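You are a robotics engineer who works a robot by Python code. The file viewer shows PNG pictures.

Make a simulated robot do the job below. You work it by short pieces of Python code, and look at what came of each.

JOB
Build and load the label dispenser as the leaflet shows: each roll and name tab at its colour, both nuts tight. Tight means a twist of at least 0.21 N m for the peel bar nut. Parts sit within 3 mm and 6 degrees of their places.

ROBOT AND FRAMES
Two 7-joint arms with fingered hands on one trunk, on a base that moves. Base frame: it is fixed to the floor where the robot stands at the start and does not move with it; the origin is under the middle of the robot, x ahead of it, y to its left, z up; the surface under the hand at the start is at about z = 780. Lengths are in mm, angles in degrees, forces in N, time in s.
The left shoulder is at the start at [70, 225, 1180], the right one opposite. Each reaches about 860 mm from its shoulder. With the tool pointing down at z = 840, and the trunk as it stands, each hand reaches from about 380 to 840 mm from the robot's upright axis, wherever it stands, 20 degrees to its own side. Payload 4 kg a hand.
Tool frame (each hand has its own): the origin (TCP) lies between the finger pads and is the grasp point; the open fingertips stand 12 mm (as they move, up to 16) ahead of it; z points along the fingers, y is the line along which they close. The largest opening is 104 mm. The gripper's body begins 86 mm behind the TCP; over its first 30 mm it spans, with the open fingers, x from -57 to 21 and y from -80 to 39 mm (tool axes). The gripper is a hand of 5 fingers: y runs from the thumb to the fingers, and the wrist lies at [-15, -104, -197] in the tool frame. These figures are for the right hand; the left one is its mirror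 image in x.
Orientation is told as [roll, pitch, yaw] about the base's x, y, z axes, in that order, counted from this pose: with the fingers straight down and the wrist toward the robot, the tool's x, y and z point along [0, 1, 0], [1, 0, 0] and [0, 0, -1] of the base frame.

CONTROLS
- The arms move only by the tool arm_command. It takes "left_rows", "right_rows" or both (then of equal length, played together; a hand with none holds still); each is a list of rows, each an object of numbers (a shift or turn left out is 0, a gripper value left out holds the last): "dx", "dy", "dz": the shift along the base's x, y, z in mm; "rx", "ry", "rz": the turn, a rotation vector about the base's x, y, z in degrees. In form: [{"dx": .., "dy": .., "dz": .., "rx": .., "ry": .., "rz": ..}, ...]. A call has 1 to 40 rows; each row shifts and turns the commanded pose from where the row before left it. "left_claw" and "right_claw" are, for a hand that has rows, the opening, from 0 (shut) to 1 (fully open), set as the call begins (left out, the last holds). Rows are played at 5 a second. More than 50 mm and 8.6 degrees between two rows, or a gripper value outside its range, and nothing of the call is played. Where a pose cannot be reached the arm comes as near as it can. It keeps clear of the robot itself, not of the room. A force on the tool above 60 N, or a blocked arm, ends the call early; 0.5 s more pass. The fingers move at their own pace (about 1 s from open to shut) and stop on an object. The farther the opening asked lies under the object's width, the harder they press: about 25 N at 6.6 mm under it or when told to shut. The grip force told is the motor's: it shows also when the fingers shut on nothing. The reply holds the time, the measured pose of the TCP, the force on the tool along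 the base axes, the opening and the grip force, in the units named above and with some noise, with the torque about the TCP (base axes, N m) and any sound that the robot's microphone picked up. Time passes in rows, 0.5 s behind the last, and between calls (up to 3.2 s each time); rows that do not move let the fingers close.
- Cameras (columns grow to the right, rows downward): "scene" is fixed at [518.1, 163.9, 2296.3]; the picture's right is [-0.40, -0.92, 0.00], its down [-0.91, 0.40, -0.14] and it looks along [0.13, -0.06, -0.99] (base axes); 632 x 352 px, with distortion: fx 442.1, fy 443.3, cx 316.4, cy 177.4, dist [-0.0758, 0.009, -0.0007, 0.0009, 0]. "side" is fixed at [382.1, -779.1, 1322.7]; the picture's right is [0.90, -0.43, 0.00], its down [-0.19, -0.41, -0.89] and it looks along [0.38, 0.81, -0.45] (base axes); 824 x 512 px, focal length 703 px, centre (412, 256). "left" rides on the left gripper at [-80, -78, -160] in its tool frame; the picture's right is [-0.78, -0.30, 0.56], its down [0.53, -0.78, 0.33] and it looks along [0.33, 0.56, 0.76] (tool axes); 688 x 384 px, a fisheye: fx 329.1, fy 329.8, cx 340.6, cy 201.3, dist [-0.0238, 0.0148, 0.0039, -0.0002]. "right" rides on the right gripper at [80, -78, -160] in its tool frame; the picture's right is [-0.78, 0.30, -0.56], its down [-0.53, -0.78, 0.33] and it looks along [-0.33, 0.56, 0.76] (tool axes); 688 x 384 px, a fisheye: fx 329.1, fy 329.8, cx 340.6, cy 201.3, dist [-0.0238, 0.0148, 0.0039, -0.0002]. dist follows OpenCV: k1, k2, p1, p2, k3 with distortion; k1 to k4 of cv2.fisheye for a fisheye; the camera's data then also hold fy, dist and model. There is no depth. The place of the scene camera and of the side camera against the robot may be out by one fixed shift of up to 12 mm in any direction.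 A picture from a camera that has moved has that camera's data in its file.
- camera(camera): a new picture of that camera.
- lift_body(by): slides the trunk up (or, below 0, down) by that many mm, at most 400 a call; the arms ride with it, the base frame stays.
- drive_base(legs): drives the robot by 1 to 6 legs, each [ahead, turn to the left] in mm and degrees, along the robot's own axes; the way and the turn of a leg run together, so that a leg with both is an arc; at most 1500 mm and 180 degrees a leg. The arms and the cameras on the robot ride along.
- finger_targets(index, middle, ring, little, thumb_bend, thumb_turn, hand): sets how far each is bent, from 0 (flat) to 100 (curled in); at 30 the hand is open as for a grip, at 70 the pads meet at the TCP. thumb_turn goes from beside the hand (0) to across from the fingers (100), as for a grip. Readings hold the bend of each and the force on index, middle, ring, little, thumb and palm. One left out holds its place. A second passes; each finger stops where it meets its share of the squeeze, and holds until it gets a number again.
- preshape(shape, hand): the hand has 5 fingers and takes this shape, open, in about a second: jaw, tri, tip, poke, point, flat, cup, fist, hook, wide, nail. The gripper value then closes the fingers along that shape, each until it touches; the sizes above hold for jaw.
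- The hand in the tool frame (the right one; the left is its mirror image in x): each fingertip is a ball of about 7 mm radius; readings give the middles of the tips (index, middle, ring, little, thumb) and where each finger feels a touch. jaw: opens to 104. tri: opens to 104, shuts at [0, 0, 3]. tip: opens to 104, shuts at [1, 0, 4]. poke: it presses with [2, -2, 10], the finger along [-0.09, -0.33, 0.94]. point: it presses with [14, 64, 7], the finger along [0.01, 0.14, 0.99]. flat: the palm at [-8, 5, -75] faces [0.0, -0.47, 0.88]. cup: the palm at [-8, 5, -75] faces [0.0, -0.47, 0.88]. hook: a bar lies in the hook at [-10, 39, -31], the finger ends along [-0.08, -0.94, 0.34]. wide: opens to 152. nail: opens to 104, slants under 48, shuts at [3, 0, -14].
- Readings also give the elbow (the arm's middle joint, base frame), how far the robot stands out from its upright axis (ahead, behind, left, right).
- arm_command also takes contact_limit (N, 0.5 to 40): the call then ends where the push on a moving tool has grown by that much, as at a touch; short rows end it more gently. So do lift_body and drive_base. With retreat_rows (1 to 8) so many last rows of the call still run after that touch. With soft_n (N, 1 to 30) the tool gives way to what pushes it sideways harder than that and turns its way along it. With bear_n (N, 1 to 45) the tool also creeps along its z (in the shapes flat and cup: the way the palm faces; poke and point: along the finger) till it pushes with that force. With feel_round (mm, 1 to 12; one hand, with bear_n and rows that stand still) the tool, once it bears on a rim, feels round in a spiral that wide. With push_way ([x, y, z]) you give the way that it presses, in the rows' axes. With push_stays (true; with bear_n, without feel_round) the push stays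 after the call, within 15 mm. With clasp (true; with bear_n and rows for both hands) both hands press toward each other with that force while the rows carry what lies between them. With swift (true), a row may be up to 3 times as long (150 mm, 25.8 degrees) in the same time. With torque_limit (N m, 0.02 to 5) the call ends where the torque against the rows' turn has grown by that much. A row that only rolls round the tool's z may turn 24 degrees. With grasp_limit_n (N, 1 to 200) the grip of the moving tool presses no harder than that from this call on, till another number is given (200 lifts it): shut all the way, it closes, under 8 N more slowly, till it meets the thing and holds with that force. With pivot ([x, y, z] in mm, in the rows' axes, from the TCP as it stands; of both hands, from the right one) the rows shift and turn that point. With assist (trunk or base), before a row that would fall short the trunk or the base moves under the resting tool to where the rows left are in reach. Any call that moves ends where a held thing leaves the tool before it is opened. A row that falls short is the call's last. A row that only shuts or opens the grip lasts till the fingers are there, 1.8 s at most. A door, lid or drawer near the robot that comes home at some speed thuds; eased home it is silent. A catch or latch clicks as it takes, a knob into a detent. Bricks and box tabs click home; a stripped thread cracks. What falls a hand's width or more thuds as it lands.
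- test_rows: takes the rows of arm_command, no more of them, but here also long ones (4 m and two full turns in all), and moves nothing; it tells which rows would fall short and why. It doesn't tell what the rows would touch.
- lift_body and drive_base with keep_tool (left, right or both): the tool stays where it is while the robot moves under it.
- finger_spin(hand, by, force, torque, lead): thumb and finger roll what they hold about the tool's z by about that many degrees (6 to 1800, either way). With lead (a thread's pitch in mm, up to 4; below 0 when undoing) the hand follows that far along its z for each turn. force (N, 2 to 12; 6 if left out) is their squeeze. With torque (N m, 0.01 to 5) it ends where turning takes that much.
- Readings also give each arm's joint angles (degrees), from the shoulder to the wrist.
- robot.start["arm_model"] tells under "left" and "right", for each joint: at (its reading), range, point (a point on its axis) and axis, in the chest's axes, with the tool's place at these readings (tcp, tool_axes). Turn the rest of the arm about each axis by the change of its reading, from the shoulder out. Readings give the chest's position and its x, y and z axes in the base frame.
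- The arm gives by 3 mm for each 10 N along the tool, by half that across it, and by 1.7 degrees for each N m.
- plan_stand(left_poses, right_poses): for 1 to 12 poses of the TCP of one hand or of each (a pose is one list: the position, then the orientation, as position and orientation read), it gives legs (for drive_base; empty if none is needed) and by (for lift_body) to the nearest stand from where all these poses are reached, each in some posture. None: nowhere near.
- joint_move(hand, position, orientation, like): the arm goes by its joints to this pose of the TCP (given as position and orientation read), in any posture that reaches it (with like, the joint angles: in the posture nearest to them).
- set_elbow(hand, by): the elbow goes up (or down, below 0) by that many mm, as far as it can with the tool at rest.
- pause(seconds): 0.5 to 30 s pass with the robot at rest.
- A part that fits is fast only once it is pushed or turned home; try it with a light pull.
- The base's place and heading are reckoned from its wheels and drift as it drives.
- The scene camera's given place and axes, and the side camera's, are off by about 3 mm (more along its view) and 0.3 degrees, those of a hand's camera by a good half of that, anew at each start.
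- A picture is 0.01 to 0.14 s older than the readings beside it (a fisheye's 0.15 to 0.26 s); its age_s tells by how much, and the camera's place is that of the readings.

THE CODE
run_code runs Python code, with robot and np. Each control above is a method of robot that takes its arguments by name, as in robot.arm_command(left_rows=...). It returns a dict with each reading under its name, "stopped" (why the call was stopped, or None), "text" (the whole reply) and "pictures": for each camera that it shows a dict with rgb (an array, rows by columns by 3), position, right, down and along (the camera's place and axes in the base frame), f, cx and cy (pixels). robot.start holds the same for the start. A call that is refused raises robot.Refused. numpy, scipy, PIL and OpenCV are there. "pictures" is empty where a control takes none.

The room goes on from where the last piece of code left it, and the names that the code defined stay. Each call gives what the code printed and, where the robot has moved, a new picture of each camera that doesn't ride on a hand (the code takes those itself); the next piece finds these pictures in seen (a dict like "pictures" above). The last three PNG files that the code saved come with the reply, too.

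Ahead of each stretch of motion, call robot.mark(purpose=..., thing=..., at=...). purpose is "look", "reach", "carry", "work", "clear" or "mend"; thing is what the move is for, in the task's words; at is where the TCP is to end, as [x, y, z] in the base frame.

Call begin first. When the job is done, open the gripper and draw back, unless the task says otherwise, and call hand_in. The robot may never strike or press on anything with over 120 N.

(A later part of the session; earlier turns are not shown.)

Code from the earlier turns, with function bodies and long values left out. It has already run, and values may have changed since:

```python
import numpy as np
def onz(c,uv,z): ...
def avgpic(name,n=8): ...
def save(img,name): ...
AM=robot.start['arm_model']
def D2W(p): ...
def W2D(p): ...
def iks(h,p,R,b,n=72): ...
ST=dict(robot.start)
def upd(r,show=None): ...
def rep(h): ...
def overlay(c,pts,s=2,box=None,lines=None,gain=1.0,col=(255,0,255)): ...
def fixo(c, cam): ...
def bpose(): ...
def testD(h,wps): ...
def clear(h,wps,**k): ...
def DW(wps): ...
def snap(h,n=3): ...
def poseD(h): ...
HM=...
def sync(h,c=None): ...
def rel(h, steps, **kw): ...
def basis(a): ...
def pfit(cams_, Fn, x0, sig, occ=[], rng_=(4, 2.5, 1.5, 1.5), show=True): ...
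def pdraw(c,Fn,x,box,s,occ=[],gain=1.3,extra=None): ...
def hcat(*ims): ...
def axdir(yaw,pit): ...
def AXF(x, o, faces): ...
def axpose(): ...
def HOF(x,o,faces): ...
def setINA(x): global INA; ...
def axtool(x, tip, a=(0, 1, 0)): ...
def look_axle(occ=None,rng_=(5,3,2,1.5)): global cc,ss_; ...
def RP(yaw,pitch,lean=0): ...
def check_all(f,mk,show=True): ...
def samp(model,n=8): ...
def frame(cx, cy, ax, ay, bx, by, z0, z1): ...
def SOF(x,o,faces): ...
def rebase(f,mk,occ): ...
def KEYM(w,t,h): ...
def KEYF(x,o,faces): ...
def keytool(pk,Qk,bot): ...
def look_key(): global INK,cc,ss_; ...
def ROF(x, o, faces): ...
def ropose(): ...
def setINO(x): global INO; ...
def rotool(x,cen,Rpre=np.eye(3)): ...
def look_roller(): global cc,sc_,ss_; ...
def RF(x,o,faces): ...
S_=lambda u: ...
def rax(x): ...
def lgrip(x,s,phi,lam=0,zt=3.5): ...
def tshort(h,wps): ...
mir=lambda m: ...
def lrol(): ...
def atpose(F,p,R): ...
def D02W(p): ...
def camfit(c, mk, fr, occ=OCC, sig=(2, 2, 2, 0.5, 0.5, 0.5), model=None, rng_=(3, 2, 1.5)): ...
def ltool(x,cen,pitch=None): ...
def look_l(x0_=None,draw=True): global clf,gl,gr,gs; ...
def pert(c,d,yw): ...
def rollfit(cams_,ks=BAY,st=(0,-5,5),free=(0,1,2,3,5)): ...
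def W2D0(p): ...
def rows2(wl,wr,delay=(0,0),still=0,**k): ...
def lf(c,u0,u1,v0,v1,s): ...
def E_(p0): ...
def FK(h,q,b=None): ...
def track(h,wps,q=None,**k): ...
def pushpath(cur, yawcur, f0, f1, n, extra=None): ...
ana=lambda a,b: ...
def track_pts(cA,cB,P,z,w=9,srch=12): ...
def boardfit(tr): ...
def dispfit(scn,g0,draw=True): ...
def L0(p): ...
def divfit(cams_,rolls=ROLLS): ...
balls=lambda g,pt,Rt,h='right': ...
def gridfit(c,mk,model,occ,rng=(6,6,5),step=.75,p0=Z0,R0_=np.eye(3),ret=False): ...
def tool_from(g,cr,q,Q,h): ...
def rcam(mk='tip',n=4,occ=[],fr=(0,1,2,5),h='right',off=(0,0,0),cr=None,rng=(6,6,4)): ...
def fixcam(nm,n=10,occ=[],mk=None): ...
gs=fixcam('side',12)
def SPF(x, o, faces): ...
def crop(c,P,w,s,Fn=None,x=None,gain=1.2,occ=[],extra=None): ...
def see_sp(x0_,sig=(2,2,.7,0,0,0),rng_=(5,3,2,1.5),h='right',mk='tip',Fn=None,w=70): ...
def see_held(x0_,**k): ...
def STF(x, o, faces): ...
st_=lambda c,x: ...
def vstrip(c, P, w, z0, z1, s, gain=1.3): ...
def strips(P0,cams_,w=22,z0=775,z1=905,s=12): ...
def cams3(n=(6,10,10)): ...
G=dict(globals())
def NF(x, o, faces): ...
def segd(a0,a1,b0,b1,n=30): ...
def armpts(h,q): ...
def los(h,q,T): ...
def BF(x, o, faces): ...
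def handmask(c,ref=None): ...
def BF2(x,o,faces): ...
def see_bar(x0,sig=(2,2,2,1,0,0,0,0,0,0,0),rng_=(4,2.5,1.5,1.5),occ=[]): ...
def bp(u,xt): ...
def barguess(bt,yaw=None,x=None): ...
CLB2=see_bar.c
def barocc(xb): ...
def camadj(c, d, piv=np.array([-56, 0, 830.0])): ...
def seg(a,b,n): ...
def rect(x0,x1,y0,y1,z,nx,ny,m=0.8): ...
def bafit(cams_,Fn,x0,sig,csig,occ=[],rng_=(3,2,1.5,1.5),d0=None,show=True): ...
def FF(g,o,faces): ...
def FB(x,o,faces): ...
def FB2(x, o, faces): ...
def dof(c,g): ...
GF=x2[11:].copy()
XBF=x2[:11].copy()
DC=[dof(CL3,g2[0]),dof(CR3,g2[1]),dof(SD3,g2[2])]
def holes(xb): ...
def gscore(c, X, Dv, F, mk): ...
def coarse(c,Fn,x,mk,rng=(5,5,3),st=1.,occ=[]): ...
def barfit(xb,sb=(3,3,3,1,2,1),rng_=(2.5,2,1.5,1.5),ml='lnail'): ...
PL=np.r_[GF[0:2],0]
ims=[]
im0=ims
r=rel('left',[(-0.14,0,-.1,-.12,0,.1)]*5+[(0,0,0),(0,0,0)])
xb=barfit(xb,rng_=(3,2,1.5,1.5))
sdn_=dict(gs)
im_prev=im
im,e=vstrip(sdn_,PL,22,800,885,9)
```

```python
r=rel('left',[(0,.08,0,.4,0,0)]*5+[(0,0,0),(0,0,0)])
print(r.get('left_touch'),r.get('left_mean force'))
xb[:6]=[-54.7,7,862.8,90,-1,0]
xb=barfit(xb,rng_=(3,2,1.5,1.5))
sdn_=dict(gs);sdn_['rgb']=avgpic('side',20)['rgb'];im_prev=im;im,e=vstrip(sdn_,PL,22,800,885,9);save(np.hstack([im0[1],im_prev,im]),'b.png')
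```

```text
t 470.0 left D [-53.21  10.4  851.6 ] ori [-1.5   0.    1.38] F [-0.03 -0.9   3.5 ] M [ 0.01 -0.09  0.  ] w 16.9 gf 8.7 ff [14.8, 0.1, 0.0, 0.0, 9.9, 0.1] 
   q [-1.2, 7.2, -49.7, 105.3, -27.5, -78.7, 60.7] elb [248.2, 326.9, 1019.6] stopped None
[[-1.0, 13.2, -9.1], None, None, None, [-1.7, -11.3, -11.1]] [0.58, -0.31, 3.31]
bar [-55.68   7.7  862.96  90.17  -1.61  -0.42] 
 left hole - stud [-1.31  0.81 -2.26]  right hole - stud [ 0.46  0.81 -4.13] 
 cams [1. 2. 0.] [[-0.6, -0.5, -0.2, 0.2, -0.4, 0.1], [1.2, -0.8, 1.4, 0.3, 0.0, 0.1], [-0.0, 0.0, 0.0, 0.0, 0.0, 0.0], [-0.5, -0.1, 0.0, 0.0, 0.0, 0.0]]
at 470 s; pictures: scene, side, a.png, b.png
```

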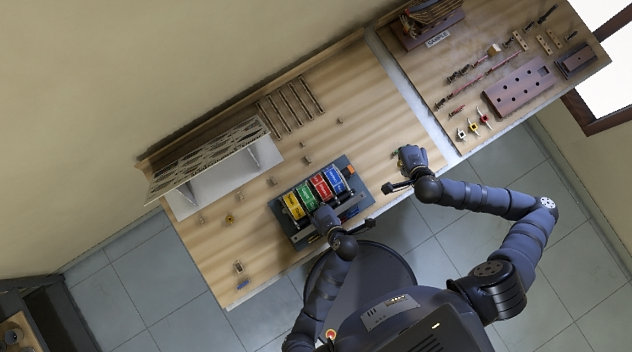

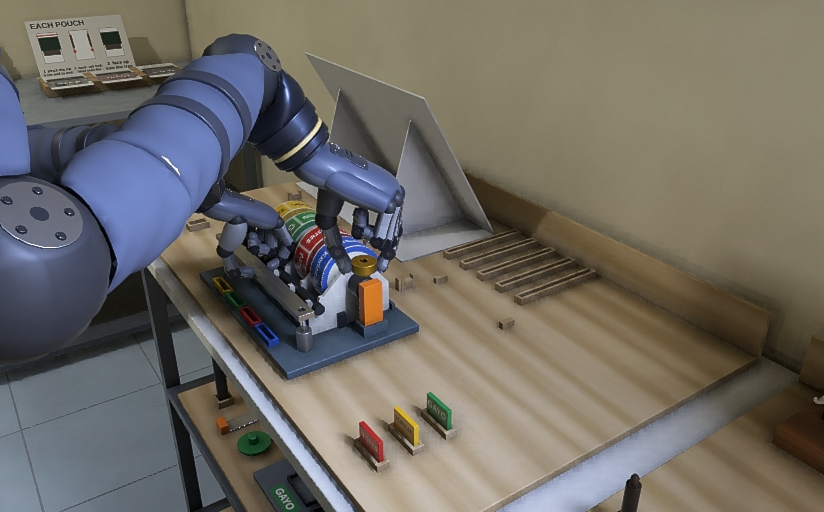

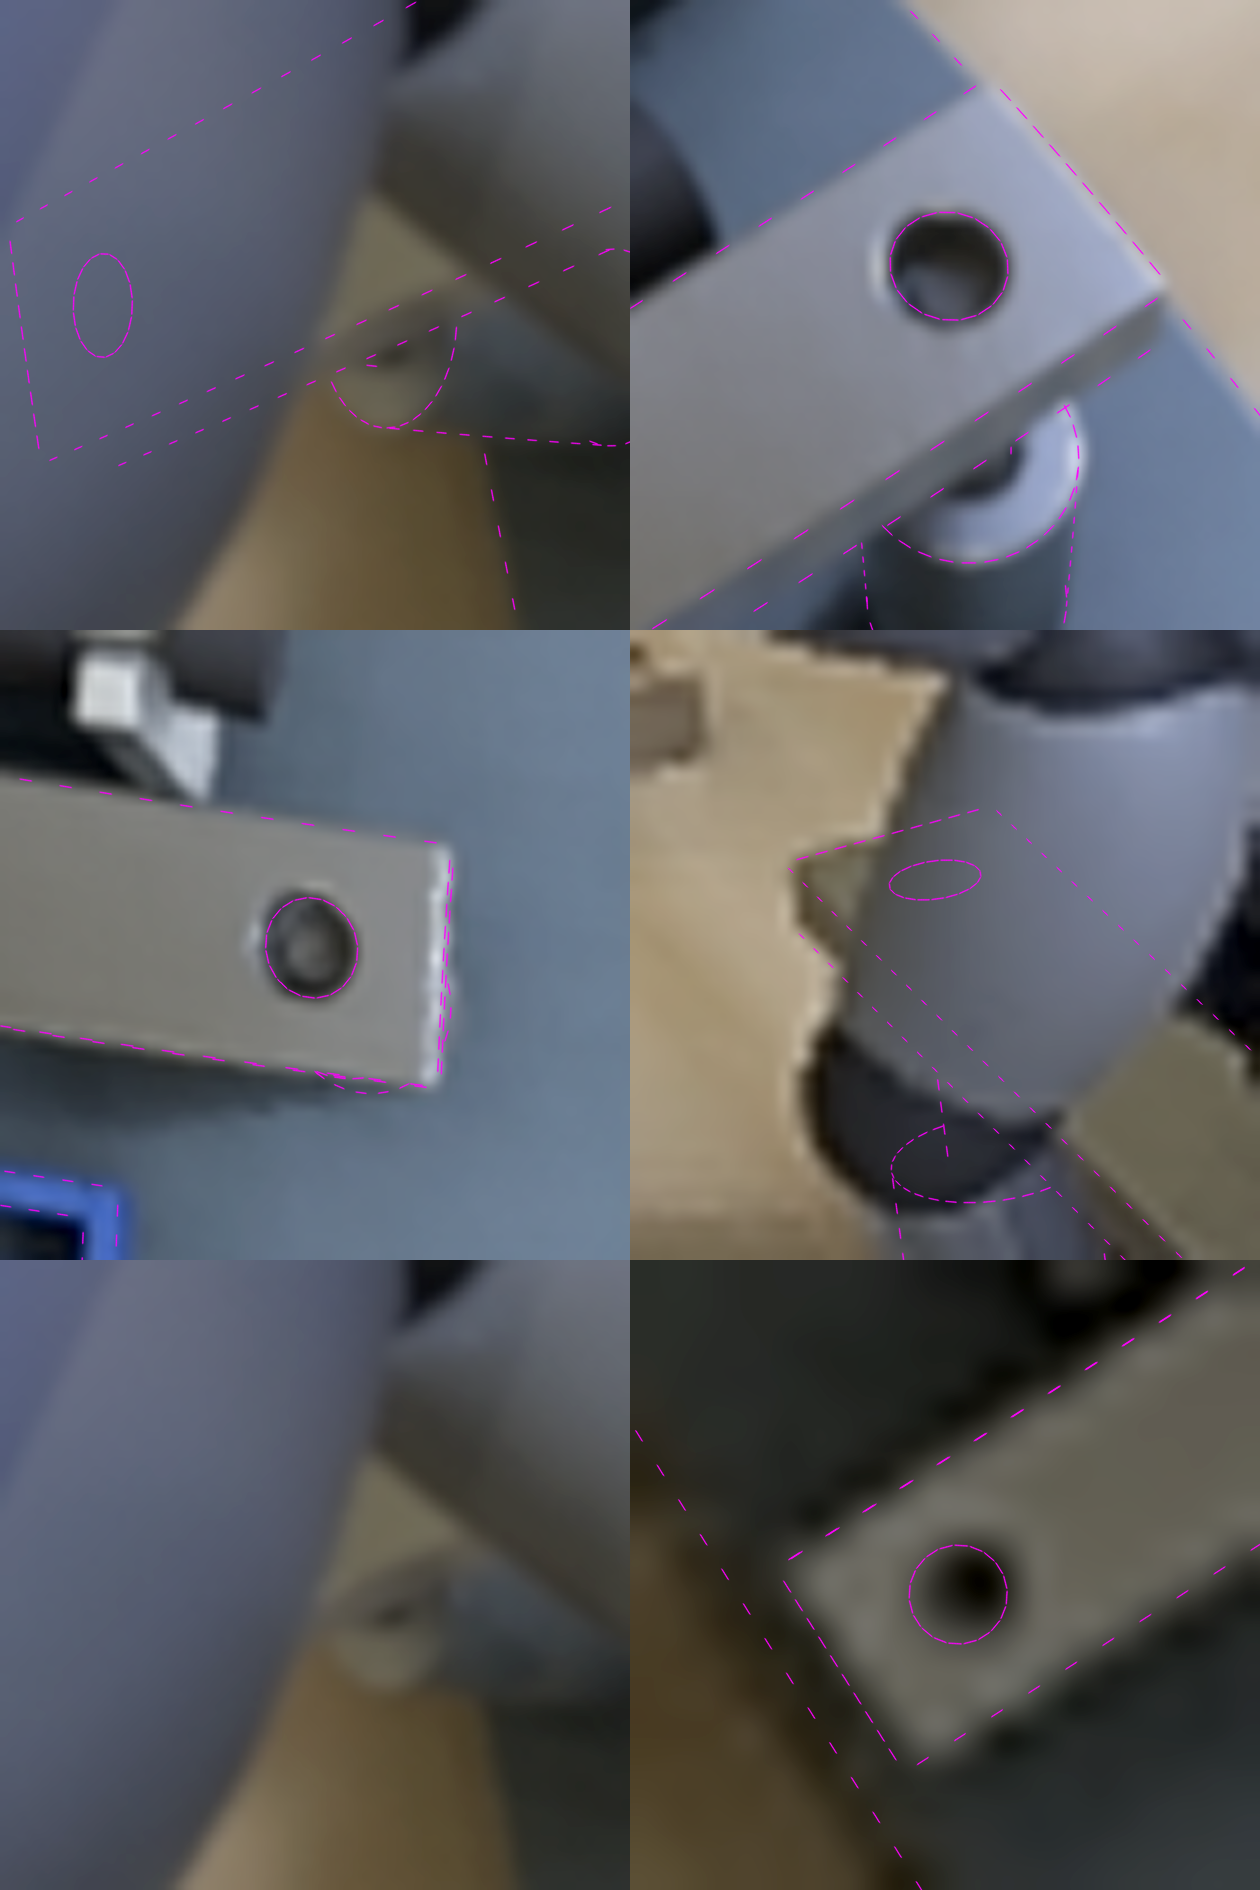

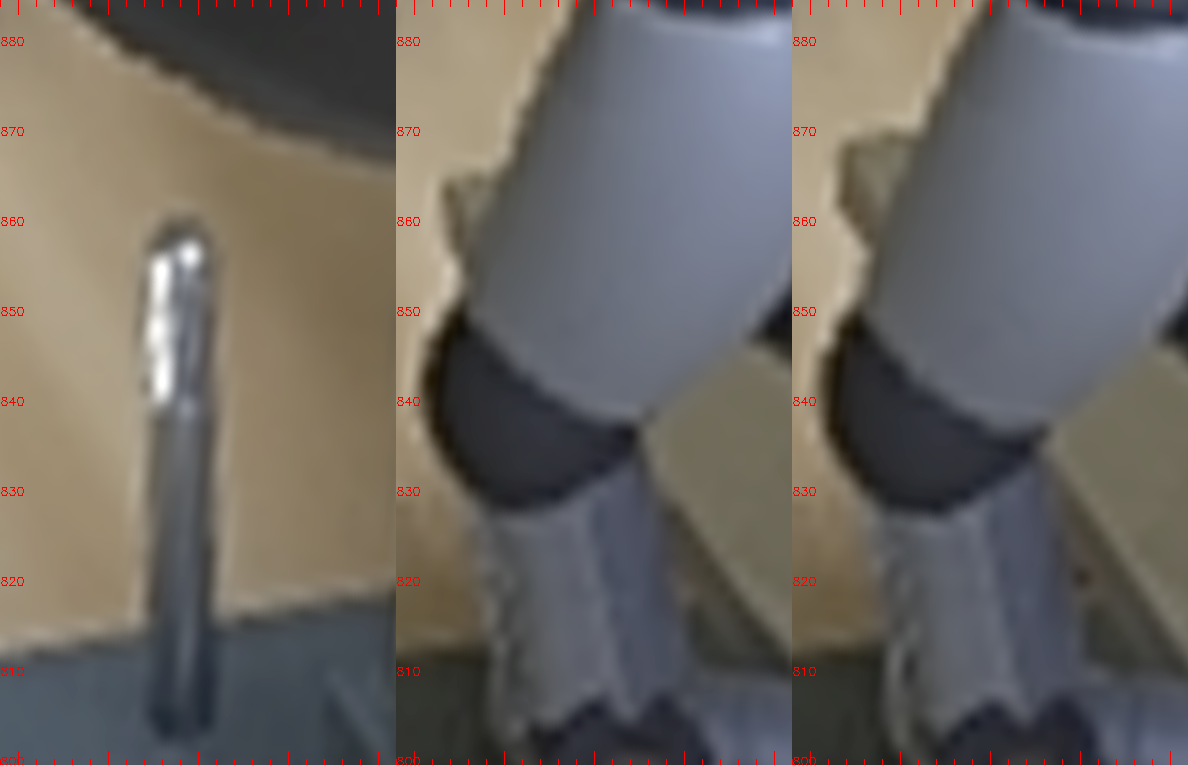

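```python
r=rel('left',[(0.1,-.05,-.3,-.2,0,0),(0.1,-.05,-.3,-.2,0,0)],show=False)
robot.mark(purpose="clear",thing="peel bar on the studs",at=[float(a) for a in D2W([-56,10,880])])
r=rel('left',[(0,0,0)]*4,claw=0.26)
print(r.get('left_touch'),r.get('left_mean force'),ST['left_fingertips'],[l for l in r['text'].split('\n') if 'sound' in l])
cl=fixo(sync('left',snap('left',8)),'left');cr=fixo(sync('right',snap('right',8)),'right');sd=dict(gs);sd['rgb']=avgpic('side',10)['rgb']
save(overlay(cl,None,3,(180,90,620,384),None,1.2),'a.png');save(hcat(crop(cr,[-56,-118,850],45,10),crop(sd,[-56,8,850],80,6)),'b.png')
```

```text
t 473.8 left D [-53.32  10.31 851.8 ] ori [-1.6  -0.3   1.28] F [ 0.04 -0.41  2.  ] M [-0.01 -0.03  0.  ] w 27.7 gf 0.0 ff [1.3, 0.0, 0.0, 0.0, 0.1, 0.1] 
   q [-1.3, 7.3, -49.7, 105.4, -27.6, -78.5, 60.7] elb [249.4, 327.8, 1018.8] stopped None
[[-4.5, 18.4, -7.0], None, None, None, None] [-0.16, -0.1, 0.32] [[-1.7, 21.6, -13.6], [9.2, -2.5, -59.0], [25.4, -4.4, -64.8], [36.7, -6.5, -71.4], [-0.9, -21.3, -14.5]] []
at 474 s; pictures: scene, side, a.png, b.png
```

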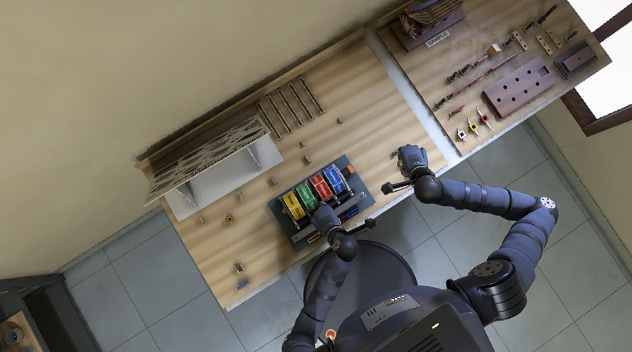

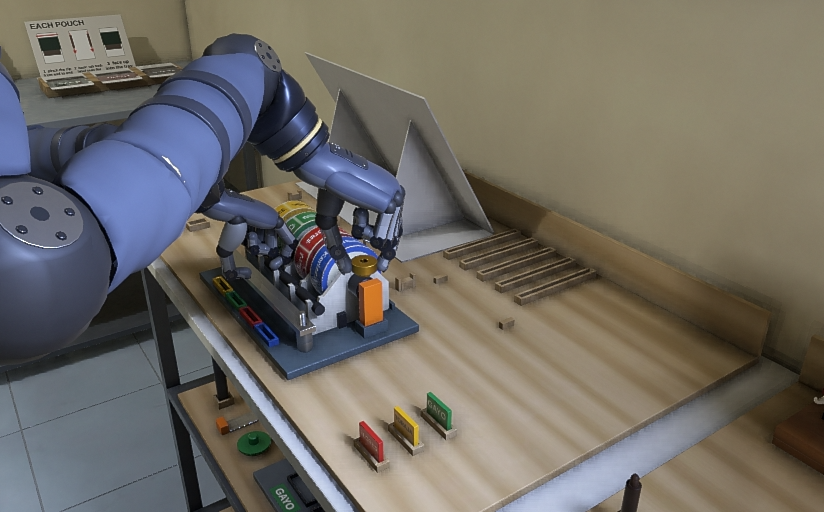

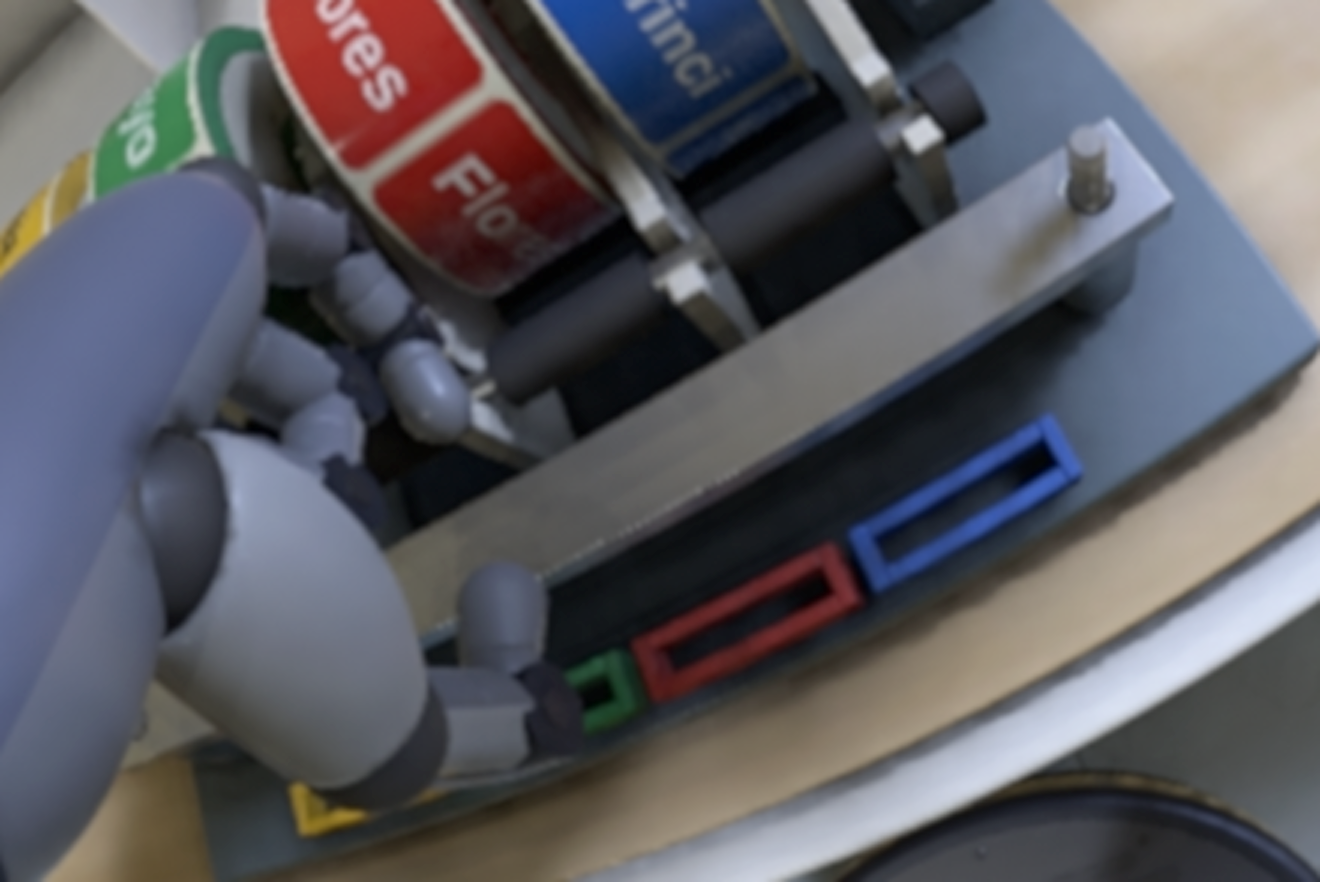

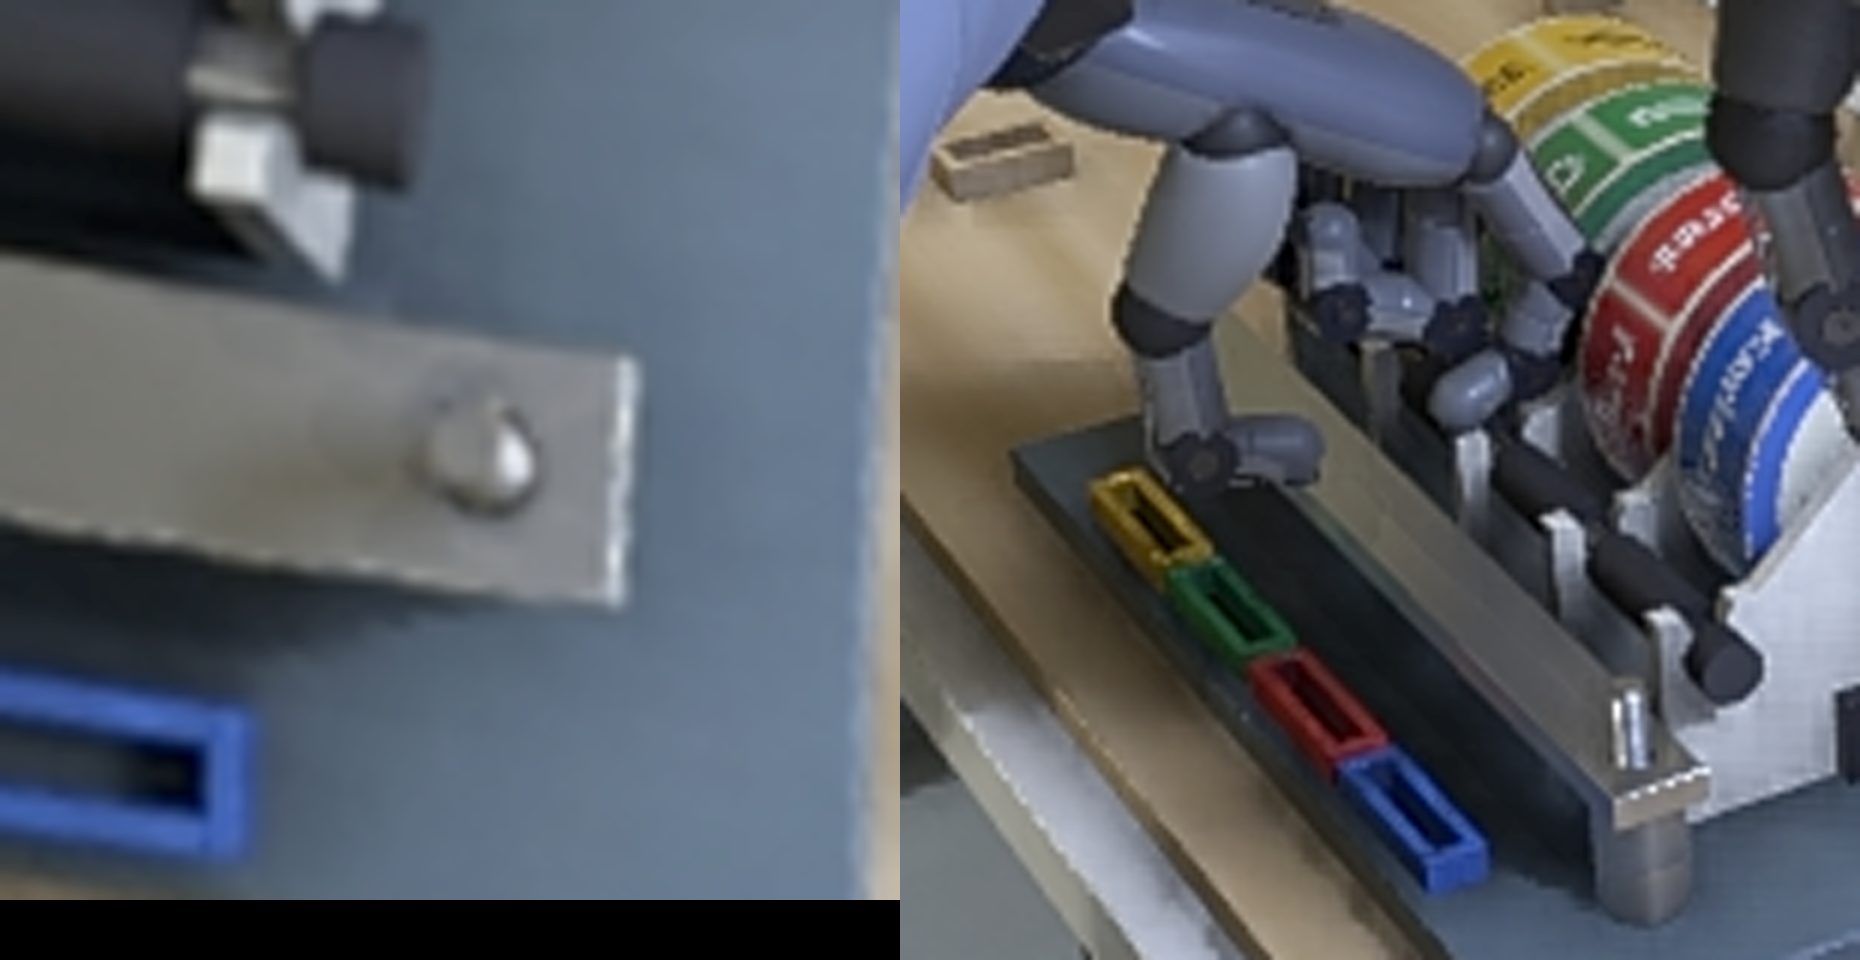

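```python
nL=L0([123,274,806])
u=np.array([645,110])/4+[180,90];nL2=W2D(onz(CLB2,u,808.5));print(nL,nL2)
xl=pfit([(CLB2,None,1)],NF,[nL2[0],nL2[1],808.5,13.7,10,4.3],(4,4,0,0,0,0),rng_=(3,2,1.5));nL=xl[:3]
wl=[([-60,10,875],RP(1,0),12),([-70,20,915],RP(2,0),25),([-55,150,935],RP(8,0)),([40,260,910],RP(12,0)),([nL[0],nL[1],850],RP(12,0))]
wr=[([-52,-150,925],RP(-36,0)),([-55,-121,885],RP(-38,0),20)]
np.set_printoptions(suppress=True,precision=1)
print(track('left',wl)[::2].round(0));testD('left',[w_[:2] for w_ in wl]);clear('left',DW(wl))
for y in(15,25,40,55):
    Q,d,El=iks('left',D2W([-55,136,860]),RP(y,0),bpose(),n=48);Q=(Q+180)%360-180;rg=np.array(AM['left']['range']);mg=np.minimum(Q-rg[:,0],rg[:,1]-Q).min(1);i=np.argmax(mg);print(y,Q[i].round(0),mg[i].round(0),armpts('left',Q[i])[0][3].round(0))
np.set_printoptions(suppress=True,precision=2)
```

```text
[117.86 301.44 806.  ] [118.92 293.97 808.5 ]
pfit [119.98 294.68 808.5   13.7   10.     4.3 ] n [87] mad 0.59
[[ -1.   7. -50. 106. -28. -80.  60.]
 [ -0.   7. -52. 111. -28. -86.  59.]
 [ -2.   9. -49. 120. -27. -92.  55.]
 [ -6.  19. -41. 129. -21. -91.  55.]
 [ -7.  27. -31. 129. -11. -87.  55.]
 [ -4.  34. -24. 122.  -1. -79.  55.]
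 [  1.  35. -22. 108.   4. -69.  52.]
 [  7.  34. -23.  96.   6. -62.  49.]]
every row is in reach
rows 15 min leaflet,wall clearance, lowest z [126.9 276.2 840. ] [14 14 14]
15 [-19.   4. -26. 118. -32. -74.  50.] 26.0 [-419.  292. 1031.]
25 [-14.   8. -33. 116. -35. -84.  65.] 28.0 [-390.  307. 1026.]
40 [-14.  -0. -30. 112. -43. -89.  73.] 23.0 [-395.  262. 1024.]
55 [  70.   16. -128.  108. -131.   96.   -7.] 19.0 [ -26.  298. 1228.]
at 474 s; pictures: scene, side
```

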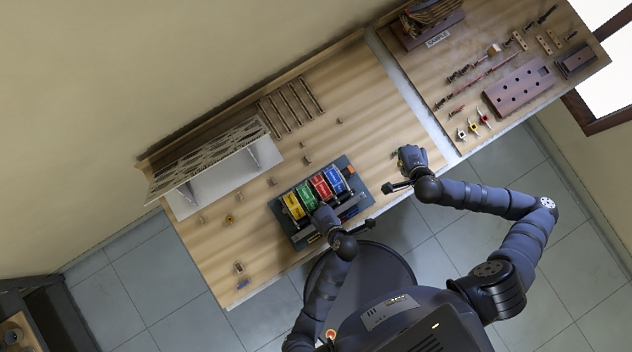

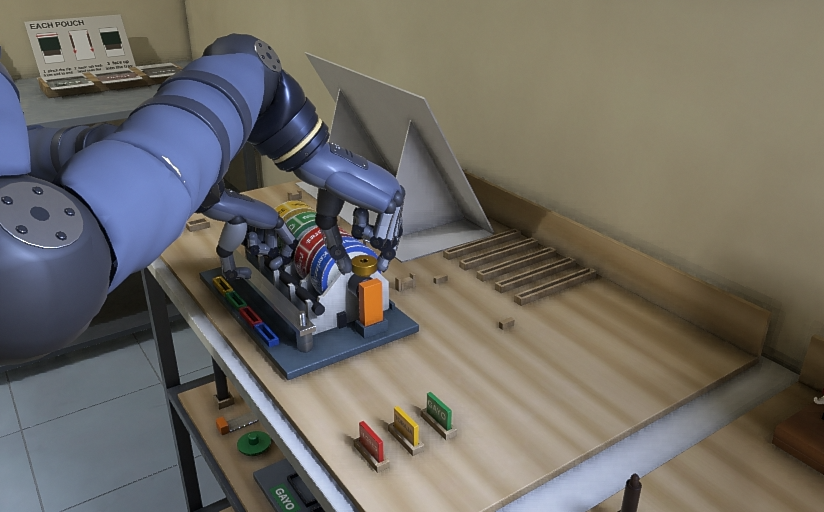

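```python
robot.mark(purpose="carry",thing="right nut onto the right stud; the left hand reaches for the left nut",at=[float(a) for a in D2W([-55,-121,872])])
kw=rows2(wl,wr,delay=(0,8),still=1);print(len(kw['left_rows']))
r=upd(robot.arm_command(**kw));rep('left');rep('right')
cl=fixo(sync('left',snap('left',8)),'left');CLN0=cl;cr=fixo(sync('right',snap('right',8)),'right');sd=dict(gs);sd['rgb']=avgpic('side',10)['rgb']
save(hcat(overlay(cl,None,1.4),overlay(cr,None,1.4)),'a.png')
P0=np.r_[GF[2:4],0]
ims=[vstrip(c,P0,24,815,905,14) for c in (cr,sd)]+[vstrip(sd,PL,24,815,905,14)];print([e.round(2) for _,e in ims]);save(hcat(*[i for i,_ in ims])[:,:2000],'b.png')
```

```text
16
t 477.4 left D [120.89 294.69 844.5 ] ori [-0.1   0.2  12.18] F [-0.37  0.26 -0.1 ] M [0.   0.   0.04] w 27.7 gf 0.1 ff [0.1, 0.0, 0.0, 0.0, 0.0, 0.0] 
   q [5.8, 31.0, -20.4, 94.6, 5.5, -61.7, 46.3] elb [288.7, 462.4, 1065.8] stopped None
t 477.4 right D [ -52.3  -121.52  885.2 ] ori [  0.1   -0.1  -37.82] F [ 0.2   1.39 -0.1 ] M [ 0.   -0.05  0.  ] w 22.2 gf 7.7 ff [6.9, 0.1, 0.1, 0.1, 6.9, 0.0] 
   q [13.3, 25.6, -58.3, 114.9, -12.5, -98.7, 87.1] elb [332.2, -273.7, 1051.1] stopped None
[array([-0.99, -0.12,  0.  ]), array([ 0.92, -0.4 ,  0.  ]), array([ 0.95, -0.31,  0.  ])]
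at 477 s; pictures: scene, side, a.png, b.png
```

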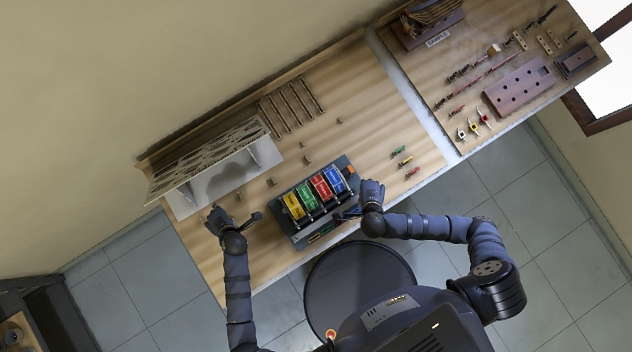

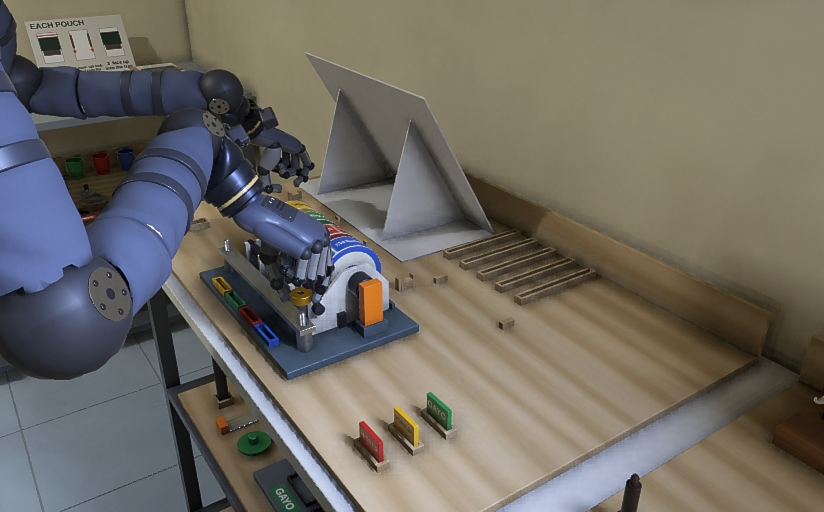

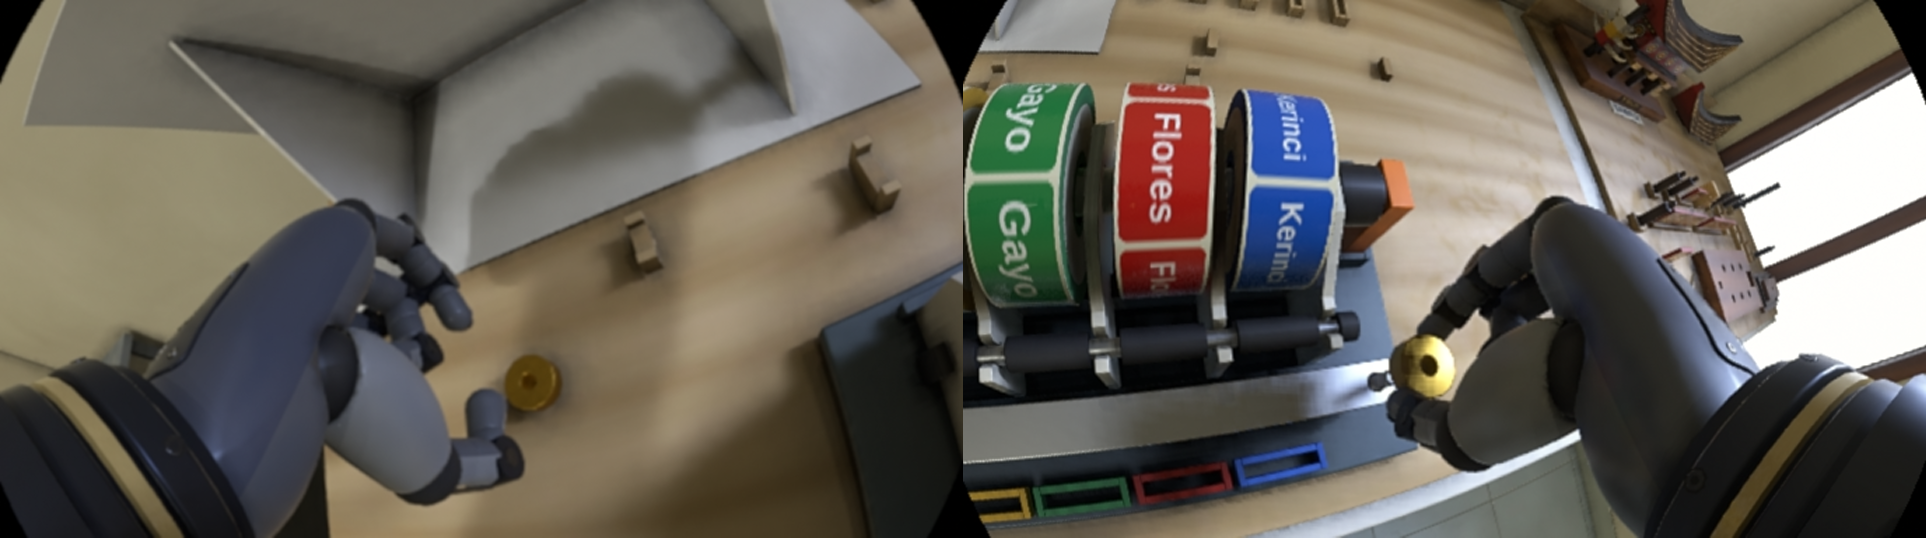

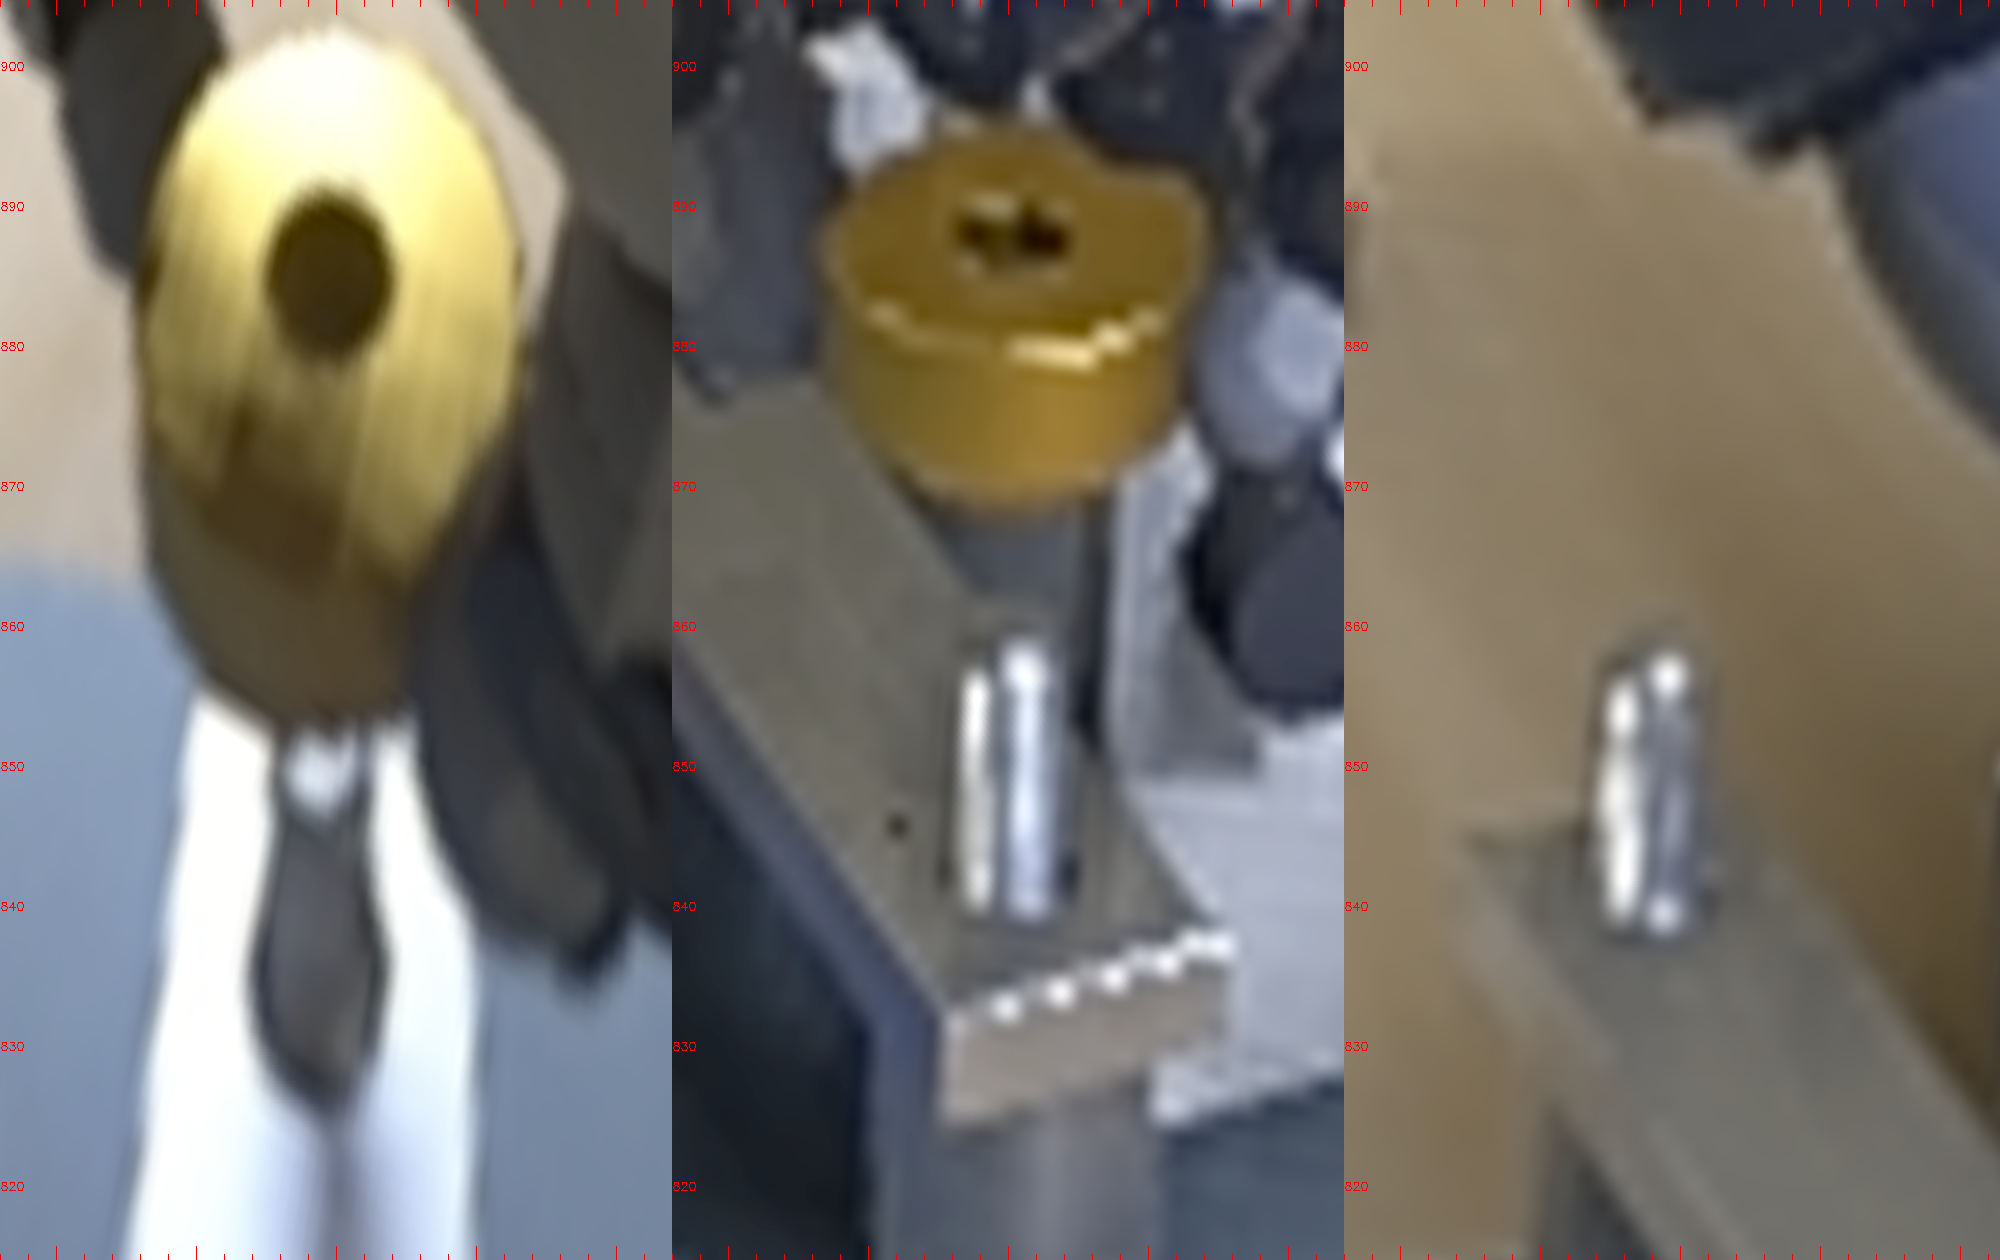

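```python
GF2=GF.copy();GF2[2]+=0.5;GF2[3]+=0.6;GF2[1]+=0.6
def FN(x,o,faces):
    # 0-7 nut, 8-18 bar, rest front of the dispenser
    a=FB(x[8:],o,faces);b=NF(x[:8],o,faces);return np.vstack([a[0],b[0]]),np.vstack([a[1],b[1]]),a[2]+b[2]
xbs=XBF.copy();xbs[:6]=[-54.8,7.5,840.3,89.9,0,0];xbs[8]=8
HM['tipn']=np.array([(688,384),(688,0),(470,0),(400,150),(345,190),(322,235),(345,238),(365,215),(385,205),(372,235),(355,250),(352,280),(330,283),(305,276),(300,310),(330,335),(365,338),(430,310),(460,384)])
SMR=np.array([(0,0),(330,0),(335,250),(330,305),(313,305),(310,288),(293,287),(288,303),(275,295),(262,250),(235,235),(190,225),(130,330),(0,384)])
def nutfit(xn,h='right',k=1,sn=(2,2,2,0,0,0,4,4),mk='tipn',sm=None,rng_=(3,2,1.5,1.5),freebar=False,d0=None):
    c=fixo(sync(h,snap(h,8)),h);sd=dict(gs);sd['rgb']=avgpic('side',12)['rgb'];p,R=poseD(h)
    x0=np.r_[xn,xbs,GF2];c=camadj(c,DC[1 if h=='right' else 0] if d0 is None else d0);c0=c
    c,dl=coarse(c,FB,x0[8:],HM[mk],occ=NF(xn,np.zeros(3),True)[2])
    sb=[1,1,1,.3,0,0,0,0,0,0,0] if freebar else [0]*11
    x,g,d=bafit([(c,HM[mk],1),(camadj(sd,DC[2]),SMR if sm is None else sm,1)],FN,x0,list(sn)+sb+[0]*len(GF2),[[3,3,3,.3,.3,.3],[.3,0,.3,0,0,0]],rng_=rng_,show=False)
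    a=np.array([np.radians(x[6]),np.radians(x[7]),1]);s=np.r_[GF2[2*k:2*k+2],GF2[9]]
    print('nut top',x[:3].round(2),'tilt',x[6:8].round(1),'bottom - stud top',(x[:3]-16*a-s).round(2),'bar',x[8:12].round(2),'cams',dl,d.round(1).tolist())
    A=hcat(crop(g[0],s,40,10,FN,x),crop(g[1],s,25,16,FN,x));B=hcat(crop(g[0],s,40,10),crop(g[1],s,25,16));save(np.vstack([A[:800,:1600],B[:800,:1600]]),'a.png');nutfit.g=g;nutfit.x=x;return x[:8]
xn=nutfit(np.array([-55.5,-123,888.3,13.9,10,4.3,0,0]),freebar=True,rng_=(4,3,2,1.5))
```

```text
nut top [ -55.43 -123.69  887.45] tilt [ 3.8 -2.1] bottom - stud top [-1.43 -1.48 12.79] bar [-55.08   8.09 840.53  90.04] cams [ 1.   2.  -1.5] [[-0.5, -1.0, 0.9, 1.3, -0.3, 0.2], [0.1, 0.0, 0.0, 0.0, 0.0, 0.0]]
at 477 s; pictures: a.png
```

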